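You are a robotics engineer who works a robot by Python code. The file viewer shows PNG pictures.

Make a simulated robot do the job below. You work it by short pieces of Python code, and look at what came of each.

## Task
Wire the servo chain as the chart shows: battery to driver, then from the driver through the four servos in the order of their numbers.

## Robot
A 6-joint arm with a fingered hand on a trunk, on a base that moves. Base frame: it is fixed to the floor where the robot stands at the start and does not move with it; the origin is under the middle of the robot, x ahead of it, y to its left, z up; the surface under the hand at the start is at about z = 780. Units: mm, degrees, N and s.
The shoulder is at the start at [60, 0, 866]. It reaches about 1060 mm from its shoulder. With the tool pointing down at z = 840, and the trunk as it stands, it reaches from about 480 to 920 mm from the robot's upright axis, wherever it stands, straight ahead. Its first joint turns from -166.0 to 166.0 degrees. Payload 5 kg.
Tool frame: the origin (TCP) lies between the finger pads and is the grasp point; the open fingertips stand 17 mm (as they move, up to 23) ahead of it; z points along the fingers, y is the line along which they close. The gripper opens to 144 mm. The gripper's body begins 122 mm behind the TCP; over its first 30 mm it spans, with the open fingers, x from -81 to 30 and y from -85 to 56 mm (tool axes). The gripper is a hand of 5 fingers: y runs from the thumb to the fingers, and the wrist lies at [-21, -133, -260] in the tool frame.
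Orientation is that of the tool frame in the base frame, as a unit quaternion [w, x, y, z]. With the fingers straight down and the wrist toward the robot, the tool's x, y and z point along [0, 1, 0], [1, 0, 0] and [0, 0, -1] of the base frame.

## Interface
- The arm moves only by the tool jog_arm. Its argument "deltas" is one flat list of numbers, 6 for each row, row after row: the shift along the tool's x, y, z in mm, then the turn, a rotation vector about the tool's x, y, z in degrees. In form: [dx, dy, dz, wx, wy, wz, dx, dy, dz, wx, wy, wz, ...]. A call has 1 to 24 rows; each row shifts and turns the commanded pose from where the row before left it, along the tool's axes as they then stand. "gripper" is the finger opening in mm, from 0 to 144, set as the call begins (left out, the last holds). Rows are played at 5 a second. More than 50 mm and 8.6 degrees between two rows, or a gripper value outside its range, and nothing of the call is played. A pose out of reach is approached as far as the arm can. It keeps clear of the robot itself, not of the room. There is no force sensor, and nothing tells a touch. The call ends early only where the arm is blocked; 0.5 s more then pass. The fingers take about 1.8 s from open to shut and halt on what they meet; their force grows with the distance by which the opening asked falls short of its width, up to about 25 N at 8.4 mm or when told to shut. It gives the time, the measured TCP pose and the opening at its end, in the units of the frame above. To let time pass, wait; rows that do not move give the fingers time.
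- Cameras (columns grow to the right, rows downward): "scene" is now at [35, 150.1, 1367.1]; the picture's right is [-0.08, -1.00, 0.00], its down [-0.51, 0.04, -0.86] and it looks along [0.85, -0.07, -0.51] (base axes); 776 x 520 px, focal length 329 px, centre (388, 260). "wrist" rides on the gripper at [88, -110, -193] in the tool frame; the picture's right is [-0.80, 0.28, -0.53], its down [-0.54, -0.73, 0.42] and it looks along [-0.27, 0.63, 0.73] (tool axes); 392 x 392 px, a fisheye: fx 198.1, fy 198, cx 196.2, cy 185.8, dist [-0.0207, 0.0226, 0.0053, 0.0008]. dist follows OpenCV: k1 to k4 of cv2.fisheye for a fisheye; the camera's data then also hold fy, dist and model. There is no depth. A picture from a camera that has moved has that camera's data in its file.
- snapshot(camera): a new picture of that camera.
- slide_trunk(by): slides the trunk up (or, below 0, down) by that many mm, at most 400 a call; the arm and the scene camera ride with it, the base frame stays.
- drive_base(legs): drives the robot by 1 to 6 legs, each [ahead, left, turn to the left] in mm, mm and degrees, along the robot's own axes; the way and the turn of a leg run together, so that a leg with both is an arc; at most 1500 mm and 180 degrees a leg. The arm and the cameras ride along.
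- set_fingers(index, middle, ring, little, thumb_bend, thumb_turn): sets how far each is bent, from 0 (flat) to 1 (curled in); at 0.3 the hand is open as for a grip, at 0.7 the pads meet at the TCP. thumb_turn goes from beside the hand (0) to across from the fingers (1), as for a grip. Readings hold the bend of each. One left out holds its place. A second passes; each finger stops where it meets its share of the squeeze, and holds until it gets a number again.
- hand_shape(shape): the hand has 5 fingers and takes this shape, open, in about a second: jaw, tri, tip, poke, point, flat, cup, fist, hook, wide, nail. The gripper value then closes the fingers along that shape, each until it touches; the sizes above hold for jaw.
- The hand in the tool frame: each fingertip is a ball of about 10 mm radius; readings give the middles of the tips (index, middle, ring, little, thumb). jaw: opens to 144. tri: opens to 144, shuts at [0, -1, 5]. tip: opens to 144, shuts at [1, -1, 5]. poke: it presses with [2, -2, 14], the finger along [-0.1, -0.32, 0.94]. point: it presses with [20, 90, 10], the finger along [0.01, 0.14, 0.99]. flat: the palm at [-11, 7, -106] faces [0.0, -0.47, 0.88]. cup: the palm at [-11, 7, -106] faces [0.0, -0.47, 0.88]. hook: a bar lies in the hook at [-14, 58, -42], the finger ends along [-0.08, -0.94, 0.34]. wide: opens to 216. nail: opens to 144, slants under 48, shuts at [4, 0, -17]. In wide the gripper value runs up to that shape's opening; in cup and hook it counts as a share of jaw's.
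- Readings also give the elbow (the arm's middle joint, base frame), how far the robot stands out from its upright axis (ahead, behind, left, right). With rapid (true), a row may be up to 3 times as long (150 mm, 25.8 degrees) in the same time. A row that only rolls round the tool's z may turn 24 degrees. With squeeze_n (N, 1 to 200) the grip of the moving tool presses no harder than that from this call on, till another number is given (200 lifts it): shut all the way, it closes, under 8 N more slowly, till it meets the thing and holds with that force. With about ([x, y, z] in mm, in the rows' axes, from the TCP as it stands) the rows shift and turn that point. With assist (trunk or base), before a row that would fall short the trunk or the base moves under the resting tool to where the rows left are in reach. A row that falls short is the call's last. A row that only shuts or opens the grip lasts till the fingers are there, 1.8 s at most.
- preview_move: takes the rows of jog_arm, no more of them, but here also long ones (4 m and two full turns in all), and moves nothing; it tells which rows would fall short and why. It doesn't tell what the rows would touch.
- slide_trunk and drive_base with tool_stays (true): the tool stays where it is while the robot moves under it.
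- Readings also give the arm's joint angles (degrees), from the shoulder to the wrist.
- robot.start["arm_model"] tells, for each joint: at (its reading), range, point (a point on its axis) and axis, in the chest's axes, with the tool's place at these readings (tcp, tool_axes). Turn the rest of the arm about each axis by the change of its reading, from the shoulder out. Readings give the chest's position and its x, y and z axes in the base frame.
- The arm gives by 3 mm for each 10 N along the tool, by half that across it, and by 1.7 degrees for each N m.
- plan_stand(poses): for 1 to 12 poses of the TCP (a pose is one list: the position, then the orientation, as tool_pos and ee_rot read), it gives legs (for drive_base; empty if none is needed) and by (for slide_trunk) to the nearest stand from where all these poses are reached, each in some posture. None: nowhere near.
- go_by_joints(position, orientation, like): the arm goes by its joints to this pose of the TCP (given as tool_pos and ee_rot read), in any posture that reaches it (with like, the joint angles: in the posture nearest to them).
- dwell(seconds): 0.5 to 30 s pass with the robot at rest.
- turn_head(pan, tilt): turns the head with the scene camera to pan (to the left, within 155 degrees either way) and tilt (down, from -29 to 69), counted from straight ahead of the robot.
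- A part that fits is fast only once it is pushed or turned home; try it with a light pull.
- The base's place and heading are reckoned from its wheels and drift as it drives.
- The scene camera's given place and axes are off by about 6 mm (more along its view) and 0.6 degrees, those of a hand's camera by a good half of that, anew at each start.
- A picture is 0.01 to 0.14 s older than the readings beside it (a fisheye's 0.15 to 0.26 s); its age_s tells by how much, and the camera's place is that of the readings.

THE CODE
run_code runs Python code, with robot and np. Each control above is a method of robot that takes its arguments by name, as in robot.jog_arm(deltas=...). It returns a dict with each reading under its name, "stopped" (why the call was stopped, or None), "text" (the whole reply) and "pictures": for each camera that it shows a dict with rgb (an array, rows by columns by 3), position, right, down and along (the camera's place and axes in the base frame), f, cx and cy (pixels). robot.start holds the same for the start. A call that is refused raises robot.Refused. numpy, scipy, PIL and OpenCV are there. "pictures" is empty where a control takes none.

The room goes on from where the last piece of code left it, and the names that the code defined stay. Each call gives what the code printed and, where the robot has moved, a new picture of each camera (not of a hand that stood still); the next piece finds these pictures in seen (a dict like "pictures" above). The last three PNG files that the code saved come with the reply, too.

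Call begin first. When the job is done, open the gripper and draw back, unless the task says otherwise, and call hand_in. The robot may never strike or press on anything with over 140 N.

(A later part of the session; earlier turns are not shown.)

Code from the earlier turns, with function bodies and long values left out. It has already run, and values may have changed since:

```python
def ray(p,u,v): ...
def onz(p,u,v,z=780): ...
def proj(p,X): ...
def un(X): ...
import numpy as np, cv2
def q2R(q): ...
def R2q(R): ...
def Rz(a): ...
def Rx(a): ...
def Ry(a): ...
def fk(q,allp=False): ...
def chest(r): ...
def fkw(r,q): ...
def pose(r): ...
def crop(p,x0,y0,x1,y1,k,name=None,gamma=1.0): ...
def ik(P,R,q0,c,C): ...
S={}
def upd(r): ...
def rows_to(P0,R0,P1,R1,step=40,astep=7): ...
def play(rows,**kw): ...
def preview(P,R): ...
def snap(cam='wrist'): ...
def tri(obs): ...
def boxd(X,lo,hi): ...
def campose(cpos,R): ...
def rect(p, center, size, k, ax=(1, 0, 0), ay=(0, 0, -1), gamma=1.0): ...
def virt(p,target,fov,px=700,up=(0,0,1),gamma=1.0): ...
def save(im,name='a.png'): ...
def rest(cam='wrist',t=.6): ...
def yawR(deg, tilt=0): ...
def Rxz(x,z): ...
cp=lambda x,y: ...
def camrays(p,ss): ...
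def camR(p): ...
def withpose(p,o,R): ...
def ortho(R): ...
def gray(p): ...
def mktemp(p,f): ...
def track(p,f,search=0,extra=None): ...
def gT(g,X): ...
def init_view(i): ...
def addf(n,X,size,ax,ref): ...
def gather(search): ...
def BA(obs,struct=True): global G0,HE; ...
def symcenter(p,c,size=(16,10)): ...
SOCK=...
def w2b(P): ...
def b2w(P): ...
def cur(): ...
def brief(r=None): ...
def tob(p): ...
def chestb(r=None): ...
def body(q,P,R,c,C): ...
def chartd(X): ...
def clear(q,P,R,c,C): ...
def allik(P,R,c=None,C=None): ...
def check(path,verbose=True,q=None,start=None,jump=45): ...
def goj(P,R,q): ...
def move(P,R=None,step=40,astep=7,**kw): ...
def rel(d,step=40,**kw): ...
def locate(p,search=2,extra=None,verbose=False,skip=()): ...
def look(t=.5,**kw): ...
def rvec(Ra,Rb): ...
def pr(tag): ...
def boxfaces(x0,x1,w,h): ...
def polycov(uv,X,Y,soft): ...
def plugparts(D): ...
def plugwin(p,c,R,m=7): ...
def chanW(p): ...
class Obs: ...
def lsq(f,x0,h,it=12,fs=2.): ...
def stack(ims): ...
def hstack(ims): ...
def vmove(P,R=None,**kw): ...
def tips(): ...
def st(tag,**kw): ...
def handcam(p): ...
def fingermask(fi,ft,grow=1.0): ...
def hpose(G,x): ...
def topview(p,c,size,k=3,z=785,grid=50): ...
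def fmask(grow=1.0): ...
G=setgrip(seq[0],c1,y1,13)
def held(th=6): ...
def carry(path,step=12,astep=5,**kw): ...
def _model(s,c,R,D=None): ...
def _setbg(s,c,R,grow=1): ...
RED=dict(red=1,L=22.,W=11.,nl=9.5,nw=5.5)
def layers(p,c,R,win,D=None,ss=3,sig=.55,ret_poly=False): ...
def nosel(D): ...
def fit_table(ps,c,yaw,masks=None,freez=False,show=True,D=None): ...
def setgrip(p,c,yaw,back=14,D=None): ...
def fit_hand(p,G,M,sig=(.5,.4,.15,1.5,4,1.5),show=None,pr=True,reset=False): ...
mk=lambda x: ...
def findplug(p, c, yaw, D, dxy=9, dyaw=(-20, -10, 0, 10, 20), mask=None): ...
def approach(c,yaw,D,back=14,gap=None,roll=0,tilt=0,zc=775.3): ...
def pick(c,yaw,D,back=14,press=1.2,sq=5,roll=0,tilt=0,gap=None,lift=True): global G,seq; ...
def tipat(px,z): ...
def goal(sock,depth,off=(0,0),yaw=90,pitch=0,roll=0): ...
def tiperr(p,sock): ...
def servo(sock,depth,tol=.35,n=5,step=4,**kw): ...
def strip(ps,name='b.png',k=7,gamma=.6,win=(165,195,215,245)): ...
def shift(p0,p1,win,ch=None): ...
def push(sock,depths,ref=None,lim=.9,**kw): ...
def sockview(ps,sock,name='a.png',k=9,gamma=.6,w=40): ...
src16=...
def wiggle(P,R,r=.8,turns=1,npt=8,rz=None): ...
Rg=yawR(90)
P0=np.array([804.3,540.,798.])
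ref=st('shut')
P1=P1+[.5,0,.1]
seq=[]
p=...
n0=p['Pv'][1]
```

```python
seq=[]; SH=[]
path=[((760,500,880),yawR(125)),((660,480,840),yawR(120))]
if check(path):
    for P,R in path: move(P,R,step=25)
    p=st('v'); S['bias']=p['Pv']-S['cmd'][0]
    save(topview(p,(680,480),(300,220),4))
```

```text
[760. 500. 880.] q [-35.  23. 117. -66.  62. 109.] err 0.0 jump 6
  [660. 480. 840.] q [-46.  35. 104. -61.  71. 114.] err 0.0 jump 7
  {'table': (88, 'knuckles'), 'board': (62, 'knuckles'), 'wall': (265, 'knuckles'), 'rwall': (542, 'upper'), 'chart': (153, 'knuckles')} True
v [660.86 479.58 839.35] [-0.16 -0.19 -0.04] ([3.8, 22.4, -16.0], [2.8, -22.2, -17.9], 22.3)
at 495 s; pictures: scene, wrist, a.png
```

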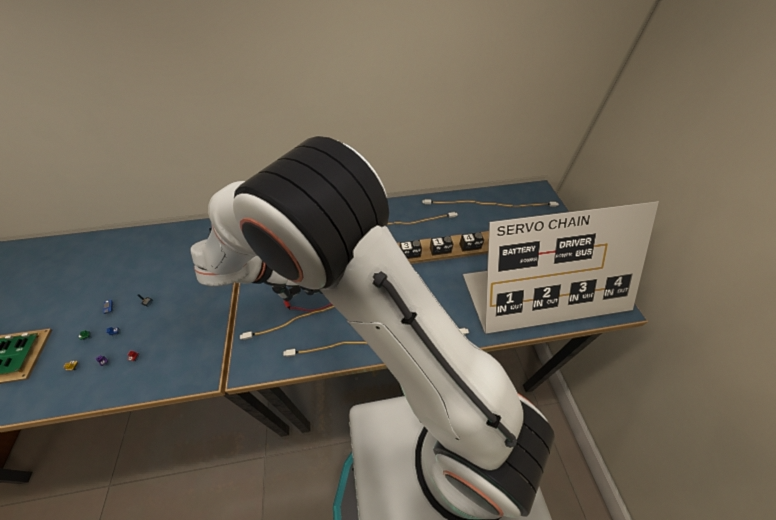

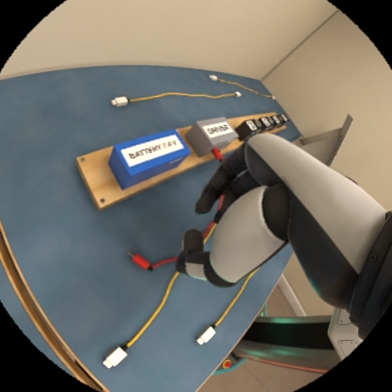

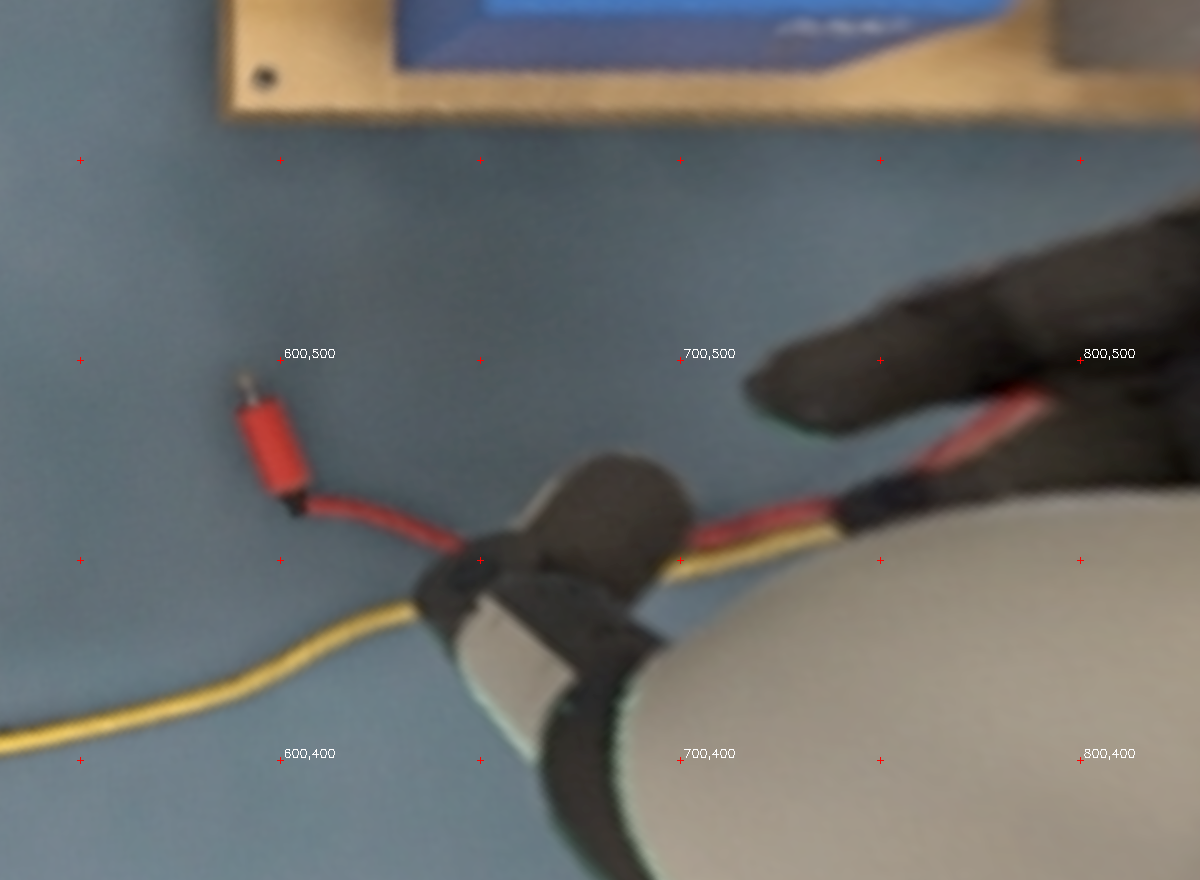

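```python
SH=[]; seq=[]
c,yaw=findplug(p,np.array([594,489,784.7]),112,RED)
ok=pick(c,yaw,RED,back=15); print(ok)
save(stack(SH[1:])); strip(seq)
```

```text
coarse [  0.95 594.5  488.   112.  ]
fit [593.97 488.83 784.7  112.91] rms 5.1
pre [603.49 470.46 784.51] [ 0.01 -0.09 -0.08] ([4.0, 20.7, -16.0], [2.8, -22.2, -17.9], 21.8)
fit [594.69 488.53 784.7  112.47] rms 3.1
down [604.63 469.85 774.35] [-0.03 -0.18  0.33] ([4.0, 20.7, -16.0], [2.8, -22.2, -17.9], 22.1)
fit [594.66 489.4  784.7  114.54] rms 3.6
shut [604.2  469.9  774.43] [-0.05 -0.15  0.33] ([4.9, 11.0, -16.3], [3.0, -13.8, -17.6], 4.0)
fit [593.03 490.92 784.7  113.74] rms 3.1
grip [ 23.69  -2.13 -10.32] yaw in hand -0.9
  hand [ 0.02 -0.04  0.02 -0.3   0.25  0.06] tip [ 32.5   -2.25 -10.25] px [176.2  212.31] [182.85 216.25] rms 3.0 con 36
up [604.72 469.65 776.96] [-0.01 -0.14  0.35] ([5.1, 10.3, -14.7], [3.0, -13.8, -17.6], 3.9)
  hand [-0.04  0.41 -0.01 -0.6  -2.41 -0.89] tip [ 32.51  -2.3  -11.33] px [176.62 212.04] [183.07 216.21] rms 3.9 con 36
up [603.75 469.98 792.38] [-0.07 -0.19 -0.13] ([5.1, 10.3, -14.7], [3.0, -13.8, -17.6], 3.9)
  hand [-0.19  0.57 -0.04 -1.05 -2.01 -0.75] tip [ 32.35  -2.5  -11.14] px [176.6  212.31] [183.08 216.45] rms 3.5 con 24
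True
at 505 s; pictures: scene, wrist, a.png, b.png
```

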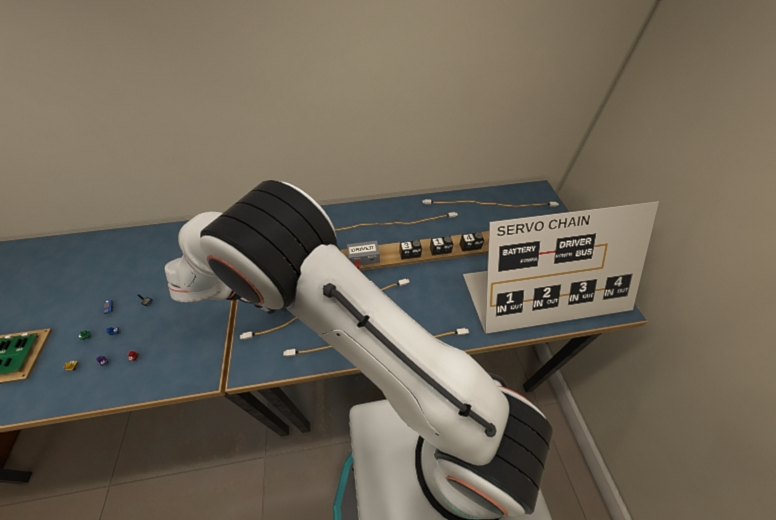

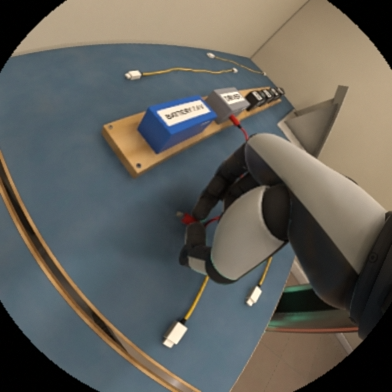

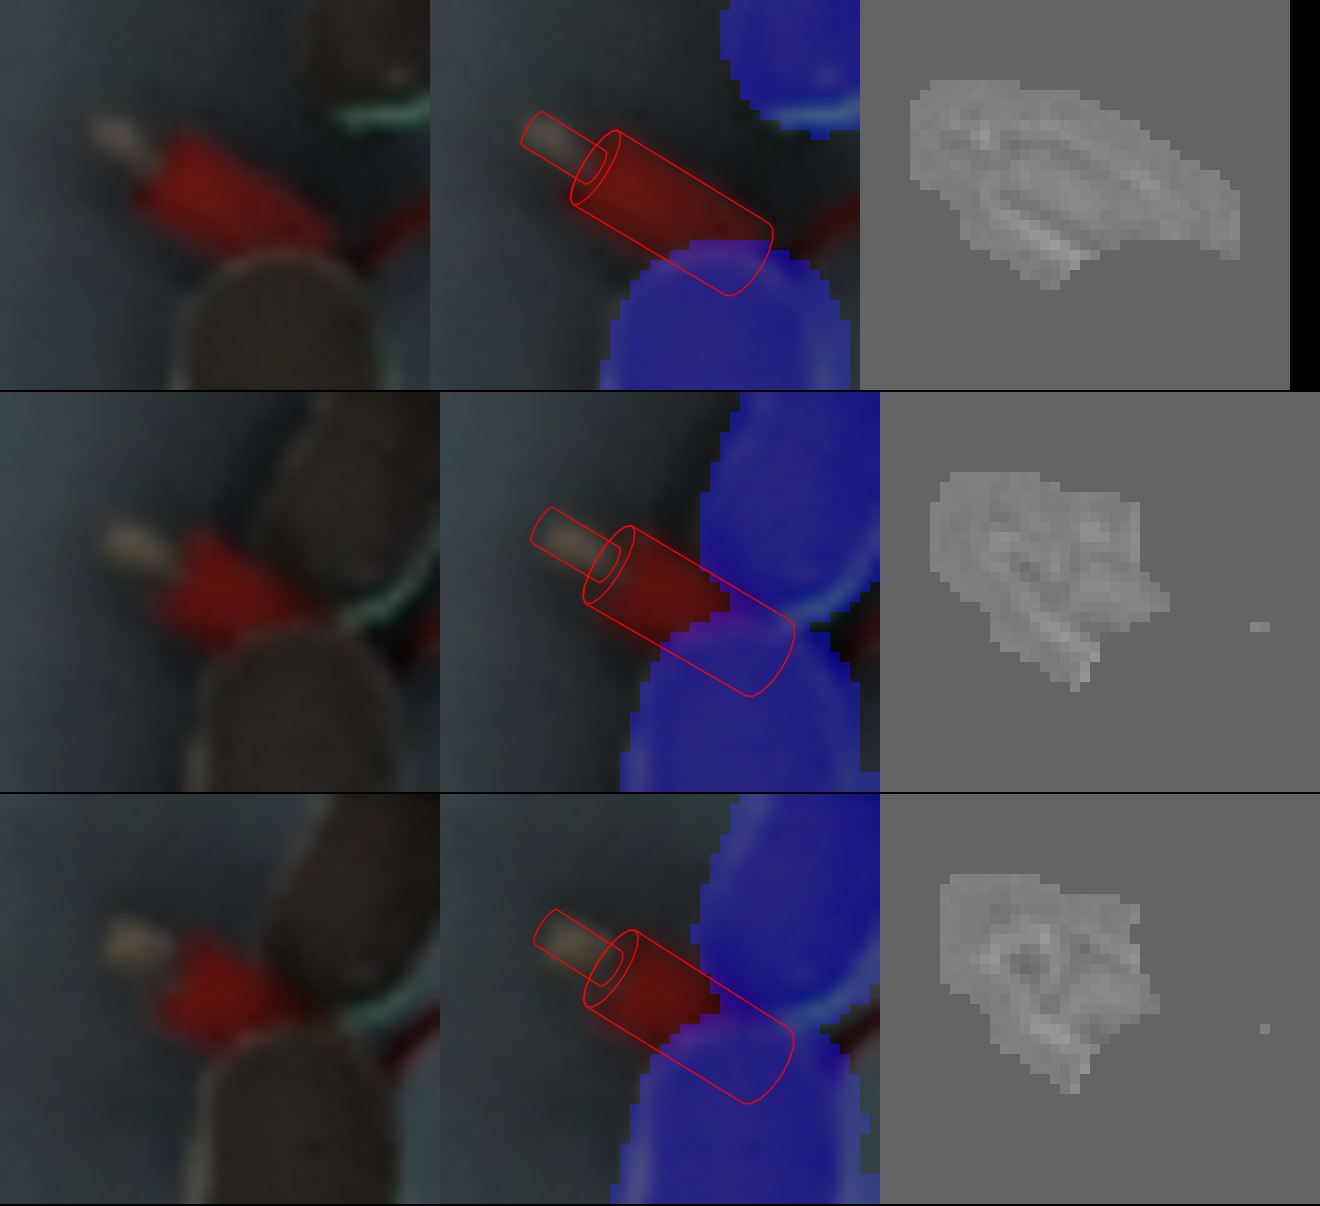

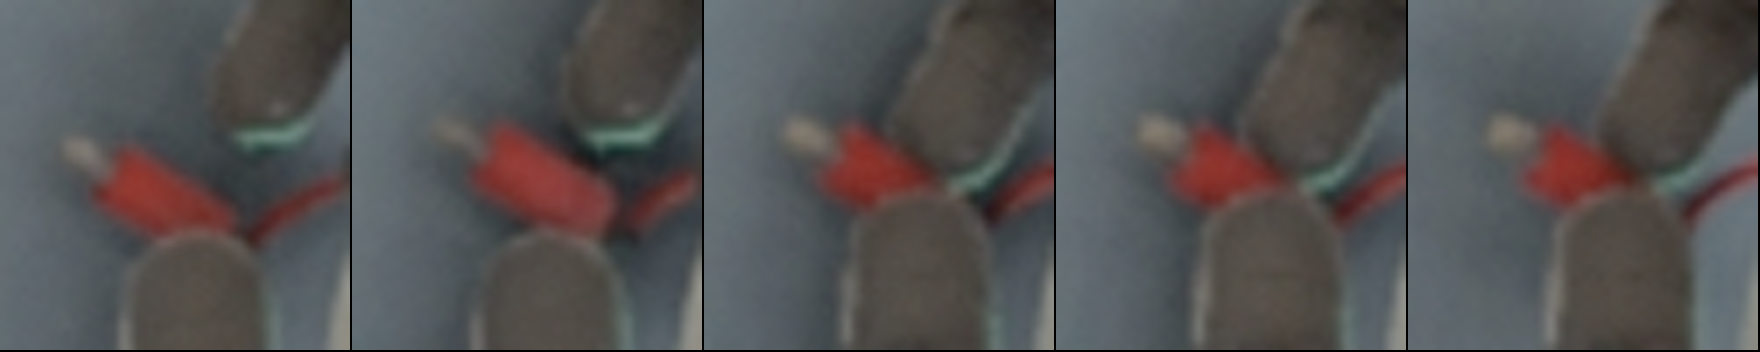

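```python
SH=[]; seq=[]; S['th']=2.5
G['T']=tipat((176.6,212.3),-10.6)
P,R=goal('BP',-18)
if carry([((650,480,803),yawR(100)),(P,R)],step=10):
    p=st('c'); fit_hand(p,G,G['M'],show=SH); S['bias']=p['Pv']-S['cmd'][0]
    save(stack(SH)); strip(seq,k=14)
```

```text
c [700.72 516.52 806.73] [0.03 0.08 0.35] ([5.7, 10.8, -16.3], [3.0, -13.8, -17.6], 4.4)
  hand [-0.64  1.78  0.    0.7  -6.82  1.92] tip [ 31.86  -4.84 -13.19] px [177.1  213.69] [183.39 217.72] rms 2.9 con 20
at 509 s; pictures: scene, wrist, a.png, b.png
```

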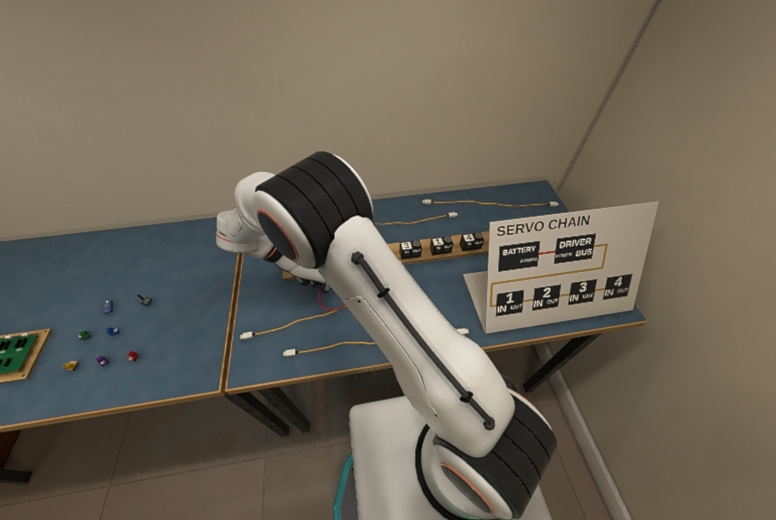

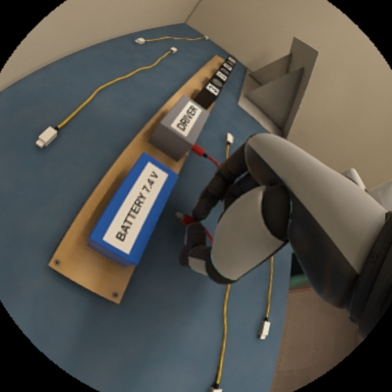

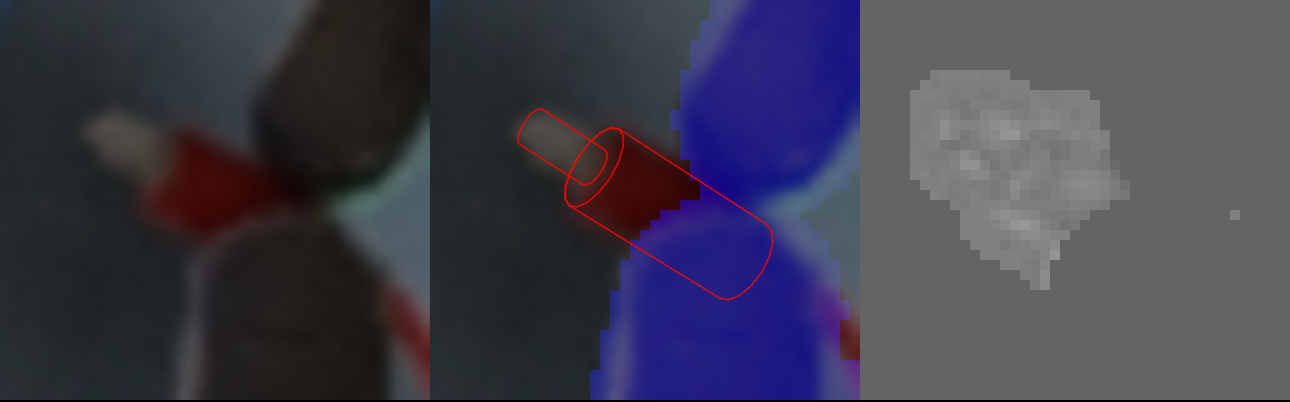

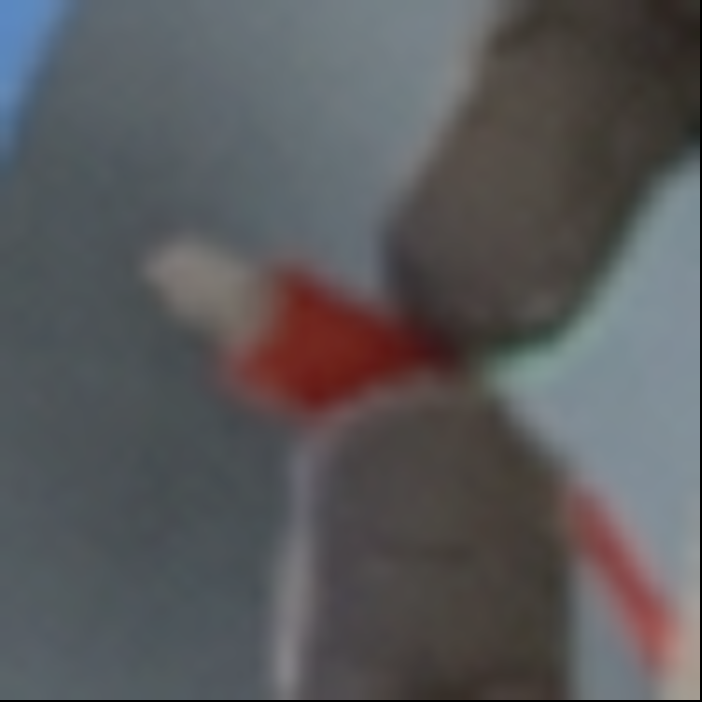

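```python
G['T']=tipat((177.1,213.55),-10.0); print(G['T'])
G['R']=Rz(-2)@G['R']
seq=[]; off=(0,0.2)
ref=servo('BP',-2,off=off)
push('BP',[0,1.5,3,4,5],ref,lag=2.5,off=off)
sockview(seq,'BP',k=9)
```

```text
[ 30.93072779  -2.83710322 -10.        ]
depth -2 tip [-0.16 -1.34  0.05] rot [ 0.14 -0.32  0.37] tries 0 nf 5 ([5.7, 10.8, -16.3], [3.0, -13.8, -17.6], 4.4)
depth 0 tip [-0.02  0.35  0.01] rot [ 0.15 -0.32  0.36] index [ 0.04 -0.1 ] thumb [0.09 0.11] ([5.7, 10.8, -16.3], [3.0, -13.8, -17.6], 4.4)
depth 1.5 tip [ 0.06  1.56 -0.04] rot [ 0.13 -0.31  0.35] index [ 0.02 -0.12] thumb [0.14 0.29] ([5.7, 10.8, -16.3], [3.0, -13.8, -17.6], 4.5)
depth 3 tip [ 0.76  2.97 -0.38] rot [ 0.3  -0.32  0.35] index [ 0.   -0.15] thumb [0.28 0.19] ([5.7, 10.8, -16.3], [2.1, -13.9, -17.4], 4.5)
depth 4 tip [-0.55  4.39  0.25] rot [ 0.29 -0.26  0.28] index [-0.   -0.16] thumb [0.65 0.43] ([5.7, 10.8, -16.3], [2.1, -13.9, -17.4], 4.5)
depth 5 tip [-0.66  5.37  0.75] rot [ 0.28 -0.28  0.39] index [ 0.02 -0.11] thumb [0.14 0.22] ([5.7, 10.8, -16.3], [2.1, -13.9, -17.4], 4.0)
at 516 s; pictures: scene, wrist, a.png
```

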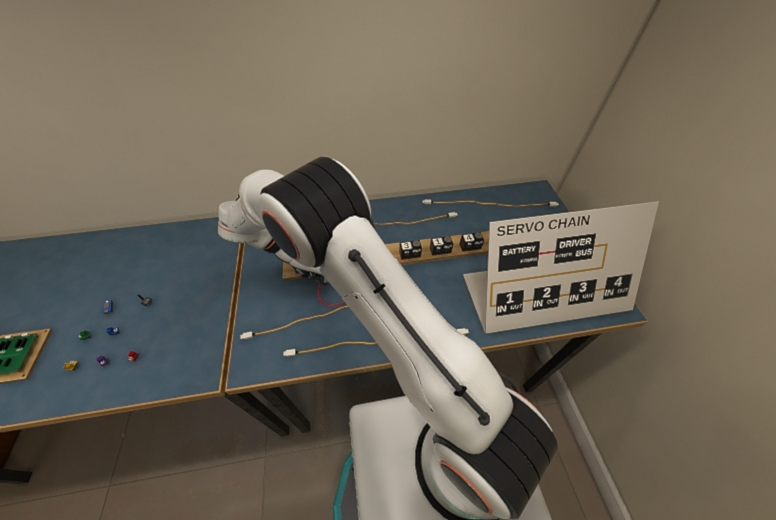

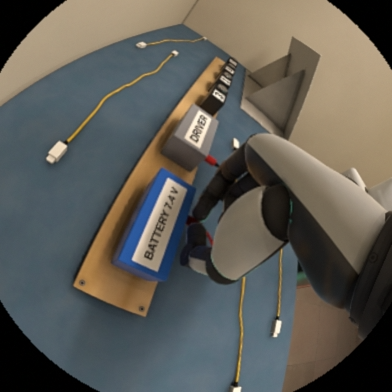

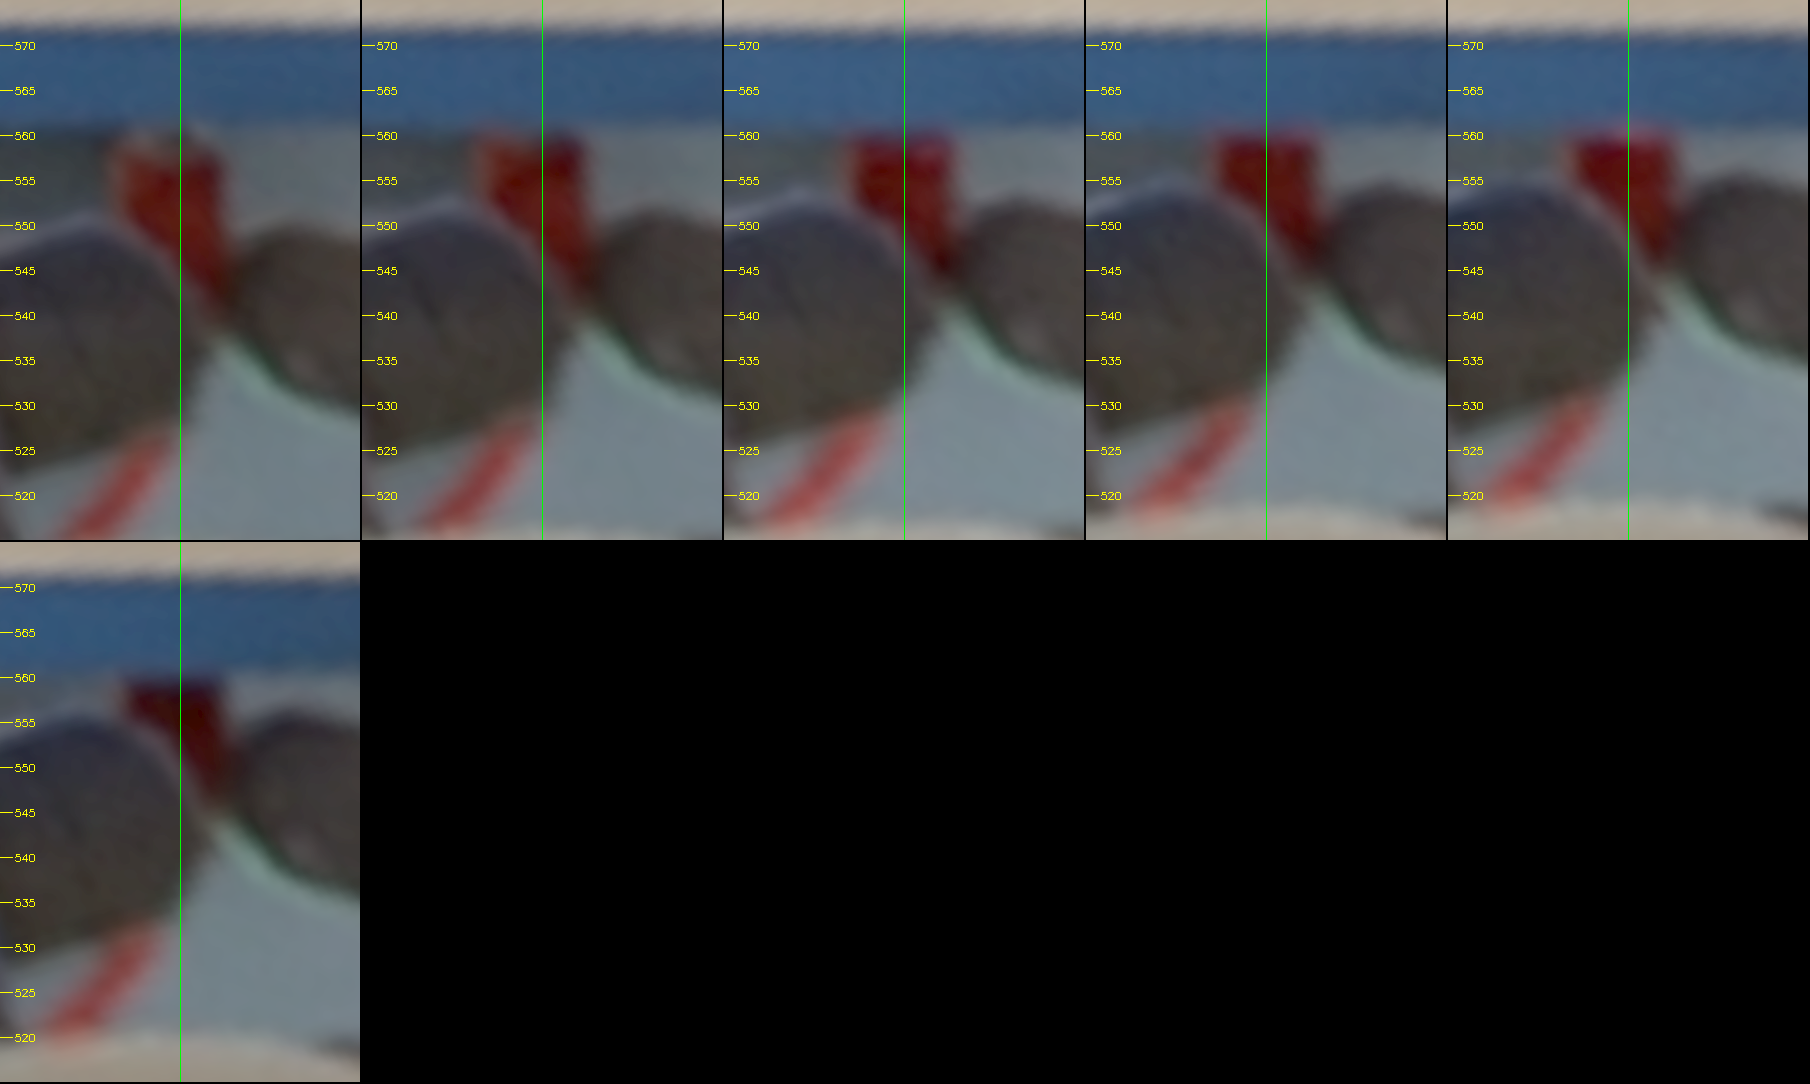

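```python
seq=[]
for d in (6,7):
    P,R=goal('BP',d,off=(-.3,.4)); vmove(P,R,step=1); wiggle(P,R,.7); p=st('w'); print('  ',tiperr(p,'BP').round(2))
vmove(P-[0,1,0],R,step=1)
play([[0]*6],gripper=18); st('open')
sockview(seq,'BP',k=12)
```

```text
w [702.8  542.65 806.19] [ 0.23 -0.36  0.36] ([5.7, 10.8, -16.3], [3.7, -13.2, -17.6], 3.7)
   [0.38 5.66 0.19]
w [701.46 544.18 806.49] [ 0.29 -0.31  0.39] ([5.7, 10.8, -16.3], [3.5, -14.2, -17.6], 3.7)
   [-0.97  7.18  0.53]
open [701.1  542.84 805.61] [ 0.24 -0.37  0.34] ([3.9, 18.6, -15.8], [3.4, -21.1, -16.8], 17.5)
at 526 s; pictures: scene, wrist, a.png
```

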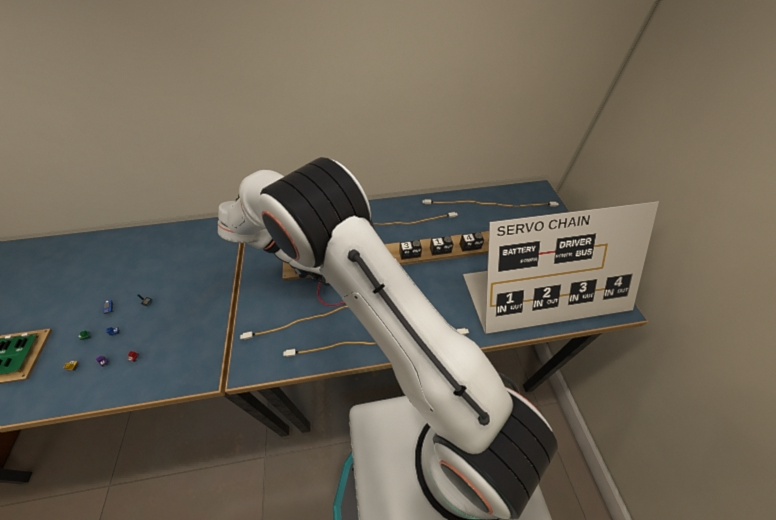

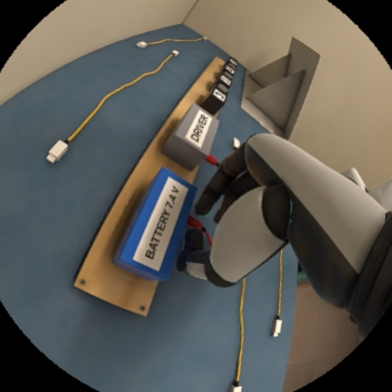

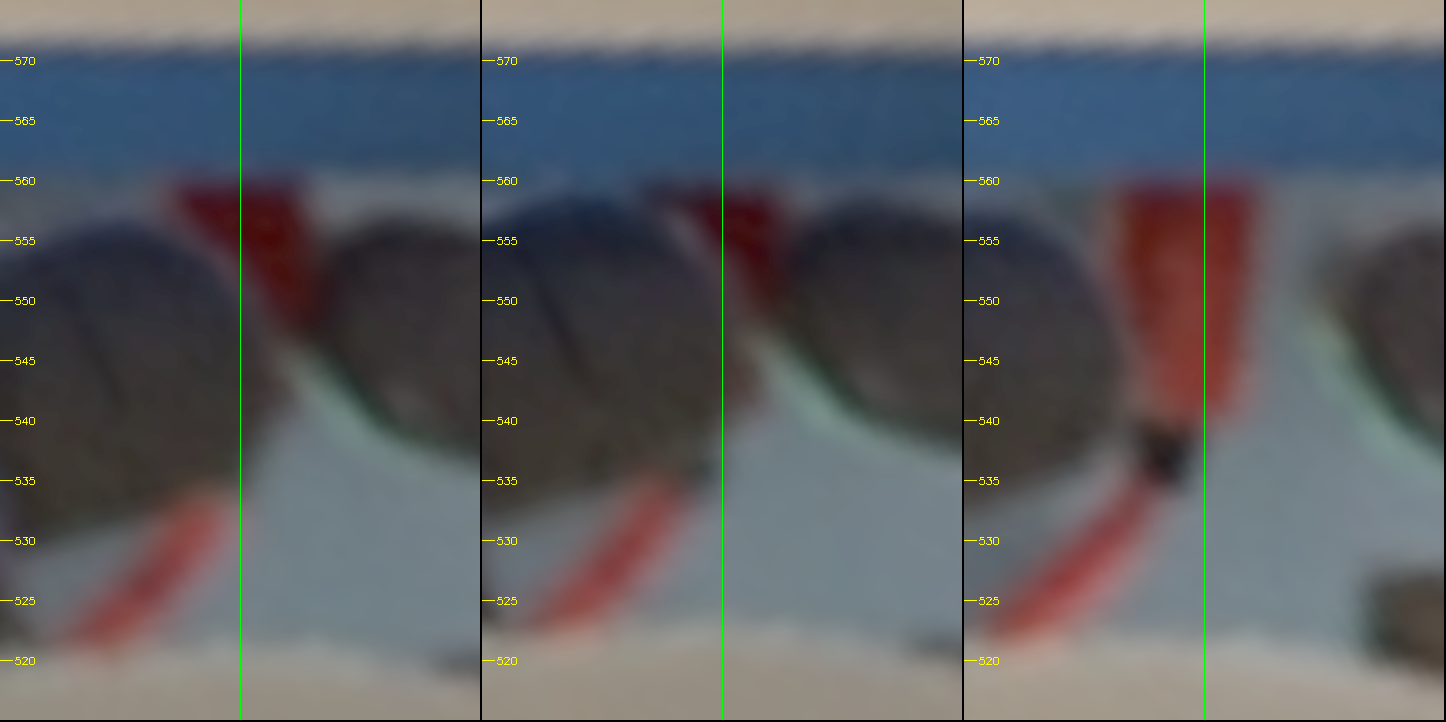

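```python
src17='''
def settle(P,R,tol=.45,n=4,step=4):
    P=np.array(P,float); vmove(P,R,step=step,astep=3)
    for i in range(n):
        p=look(); e=p['Pv']-P
        if np.abs(e).max()<tol or i==n-1: break
        S['bias']=S['bias']+e*(.9 if np.abs(e).max()>1.2 else .6); vmove(P,R,step=step)
    return p
def drive(P1,Rg,ds,r=1,maxlag=4.3,rz=None):
    for d in ds:
        vmove(P1+[0,d,0],Rg,step=1); wiggle(P1+[0,d,0],Rg,r,rz=rz); p=look(); seq.append(p)
        lag=P1[1]+d-p['Pv'][1]; print(' d',d,'P',p['Pv'].round(2),'lag',round(lag,2),tips())
        if lag>maxlag: break
    return p
'''
exec(src17)
seq=[]; s_=SOCK['BP']; Rg=yawR(90)
vmove((s_[0],540,805),Rg,step=2,astep=2)
p=settle((s_[0]-.3,539.6,s_[2]-18.3),Rg); seq.append(p); print(p['Pv'])
play([[0]*6],gripper=0,squeeze_n=15); ref=st('shut')
P1=np.array([s_[0]-.15,ref['Pv'][1],s_[2]-17.2])
p=drive(P1,Rg,[2,3.5,5,6.5,7.5,8.5,9.5,10.5])
sockview(seq,'BP',k=9)
```

```text
[700.44482156 539.73972986 797.56283136]
shut [700.58 539.75 797.56] [-0.02 -0.13 -0.2 ] ([4.8, 11.4, -16.2], [2.7, -13.7, -18.5], 6.2)
 d 2 P [700.98 540.82 798.29] lag 0.93 ([4.8, 11.4, -16.2], [3.3, -14.5, -19.1], 5.8)
 d 3.5 P [700.55 541.68 797.97] lag 1.57 ([4.8, 11.4, -16.2], [4.1, -13.5, -18.1], 5.7)
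 d 5 P [699.74 544.24 798.51] lag 0.51 ([4.8, 11.4, -16.2], [4.1, -13.5, -18.1], 5.7)
 d 6.5 P [701.37 545.39 797.9 ] lag 0.86 ([4.8, 11.4, -16.2], [4.1, -13.5, -18.1], 5.7)
 d 7.5 P [701.56 545.68 798.2 ] lag 1.57 ([4.8, 11.4, -16.2], [4.1, -13.5, -18.1], 5.7)
 d 8.5 P [701.58 546.21 798.59] lag 2.04 ([4.9, 11.0, -16.5], [4.1, -13.5, -18.1], 5.6)
 d 9.5 P [701.78 546.37 797.65] lag 2.88 ([5.3, 11.3, -16.4], [4.1, -13.5, -18.1], 5.6)
 d 10.5 P [702.08 546.86 797.5 ] lag 3.39 ([5.3, 11.3, -16.4], [4.1, -13.5, -18.1], 5.7)
at 559 s; pictures: scene, wrist, a.png
```

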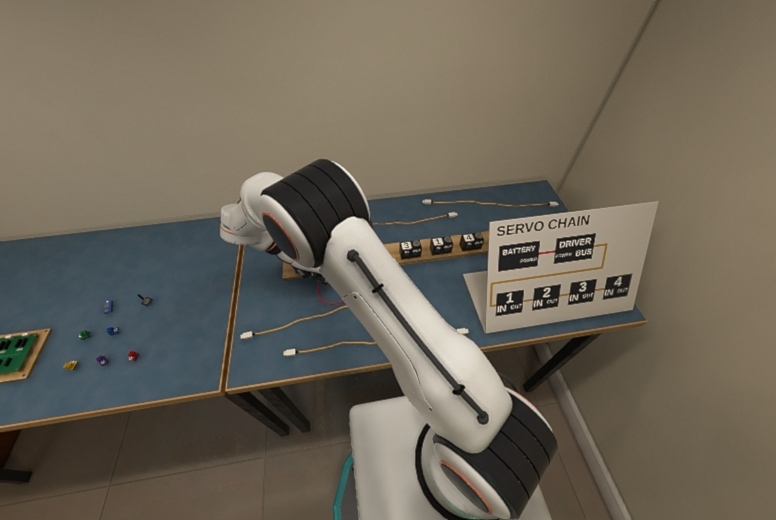

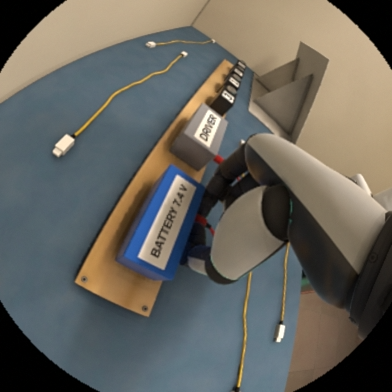

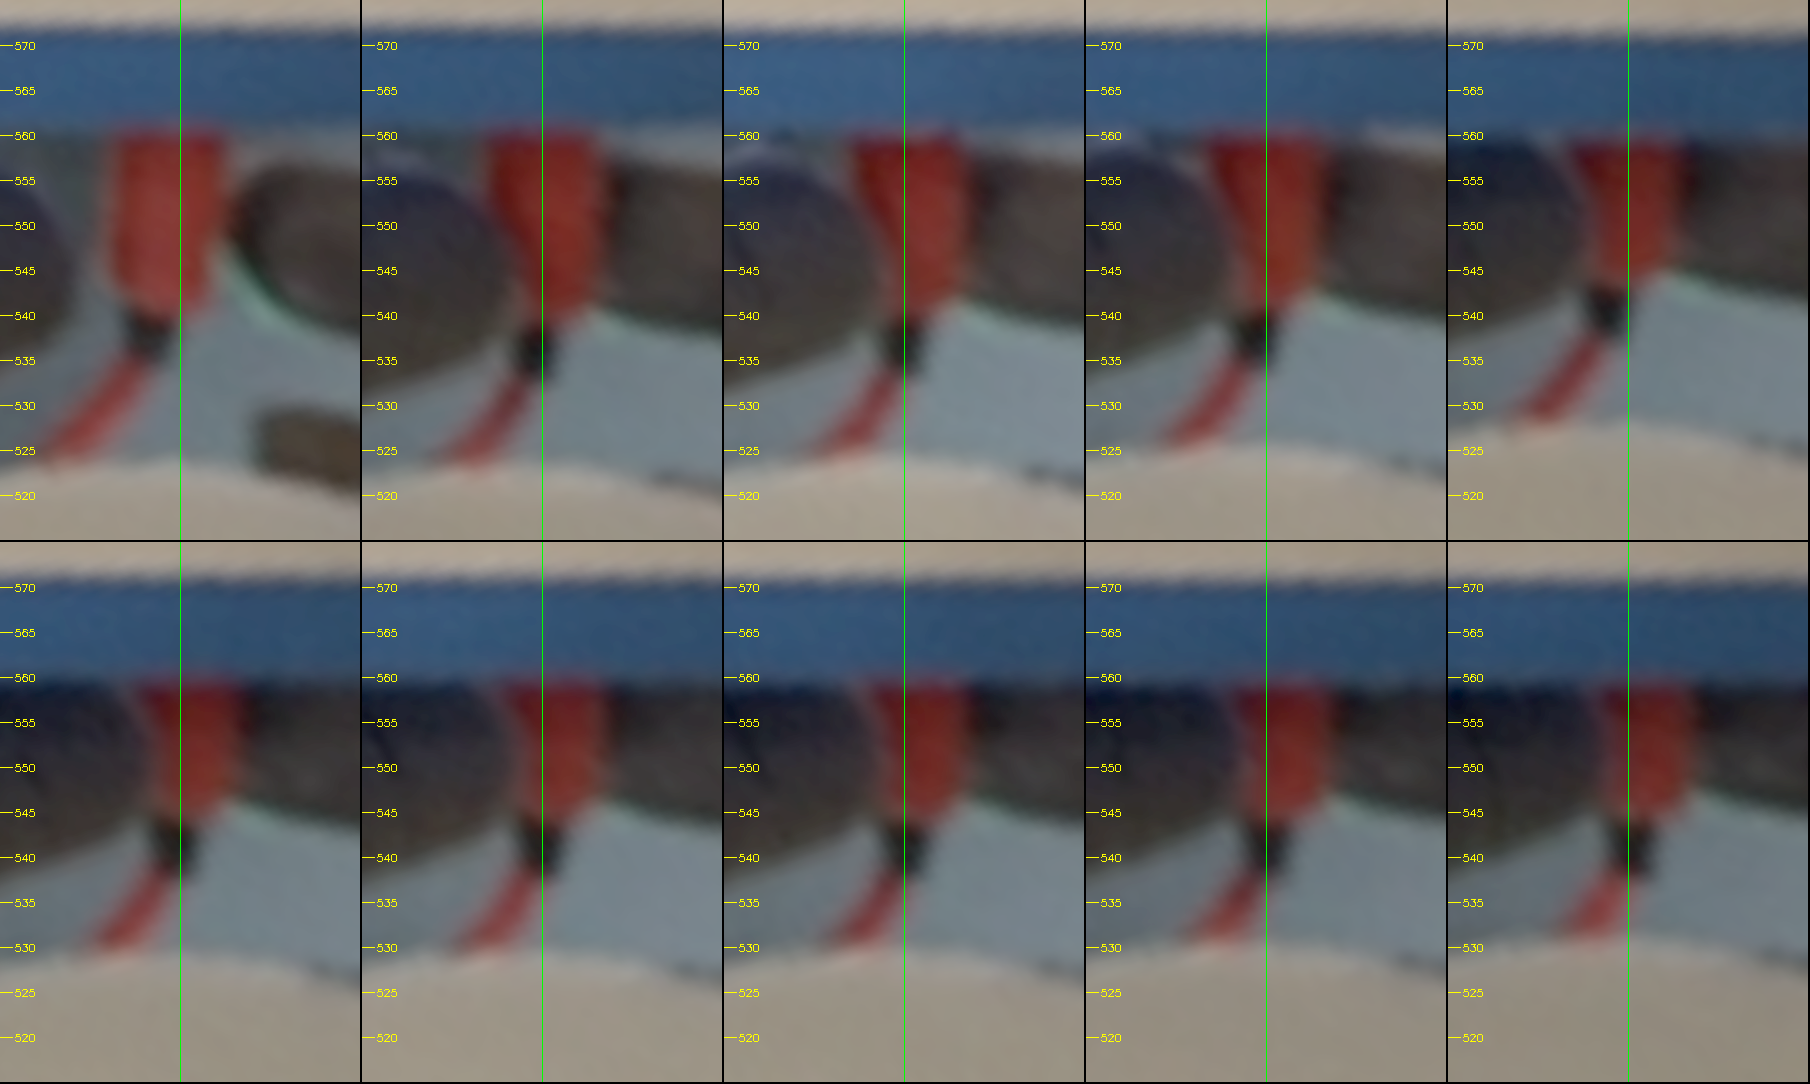

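```python
src18='''
def finish(sock,P1,nfin,gap=22,pull=True):
    vmove([P1[0],nfin,P1[2]],step=1.5)
    play([[0]*6],gripper=gap); st('open')
    if pull:
        play([[0]*6],gripper=0,squeeze_n=1.5); st('light')
        rel((0,-2.5,0),step=.8); st('pulled')
        play([[0]*6],gripper=gap)
    rel((0,-4,0),step=3); rel((0,0,45),step=10)
def inspect(sock):
    s_=SOCK[sock]
    path=[((s_[0]+60,540,880),yawR(125))]
    if check(path,False):
        move(*path[0],step=20); return st('insp')
'''
exec(src18)
seq=[]
finish('BP',P1,544.8); inspect('BP')
sockview(seq,'BP',k=9)
```

```text
open [700.17 546.48 799.45] [-0.09 -0.13 -0.07] ([3.3, 22.0, -15.3], [3.6, -22.0, -18.0], 22.6)
light [700.44 546.3  799.27] [-0.11 -0.09 -0.11] ([3.9, 13.4, -14.5], [2.7, -16.6, -18.1], 7.1)
pulled [700.08 543.89 799.44] [-0.12 -0.18 -0.12] ([3.8, 13.8, -14.5], [2.7, -16.6, -18.1], 7.4)
insp [759.7  538.96 880.58] [-0.16 -0.06  0.01] ([4.0, 22.0, -14.3], [2.5, -23.4, -18.3], 21.0)
at 571 s; pictures: scene, wrist, a.png
```

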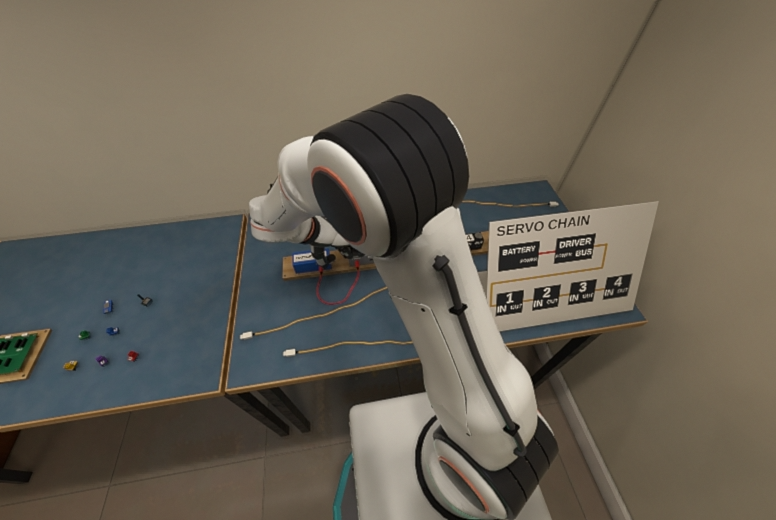

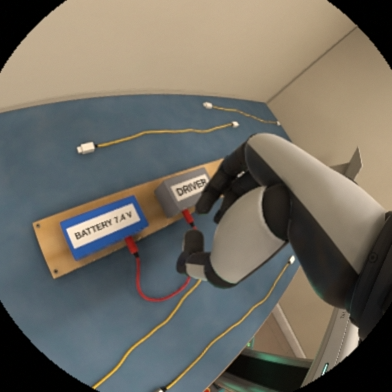

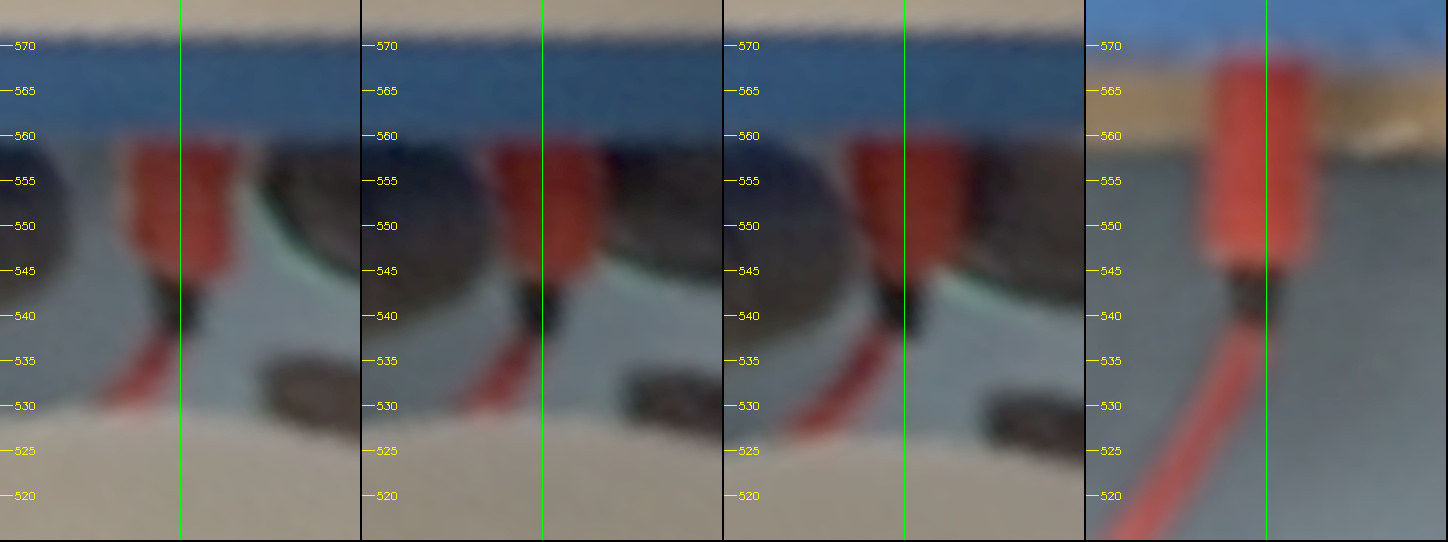

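```python
seq=[]
path=[((900,520,950),yawR(135)),((990,560,990),yawR(150))]
if check(path):
    for P,R in path: move(P,R,step=30)
    p=st('v'); S['bias']=p['Pv']-S['cmd'][0]
    save(topview(p,(800,450),(700,330),2.4))
```

```text
[900. 520. 950.] q [-16.   6. 127. -66.  48.  90.] err 0.0 jump 7
  [990. 560. 990.] q [  1.   3. 124. -50.  30.  56.] err 0.0 jump 20
  {'table': (151, 'knuckles'), 'board': (88, 'knuckles'), 'wall': (238, 'knuckles'), 'rwall': (476, 'knuckles'), 'chart': (80, 'palm')} True
v [989.45 560.   992.45] [ 0.2  -0.04  0.07] ([4.0, 22.0, -14.3], [2.7, -21.9, -17.6], 21.0)
at 575 s; pictures: scene, wrist, a.png
```

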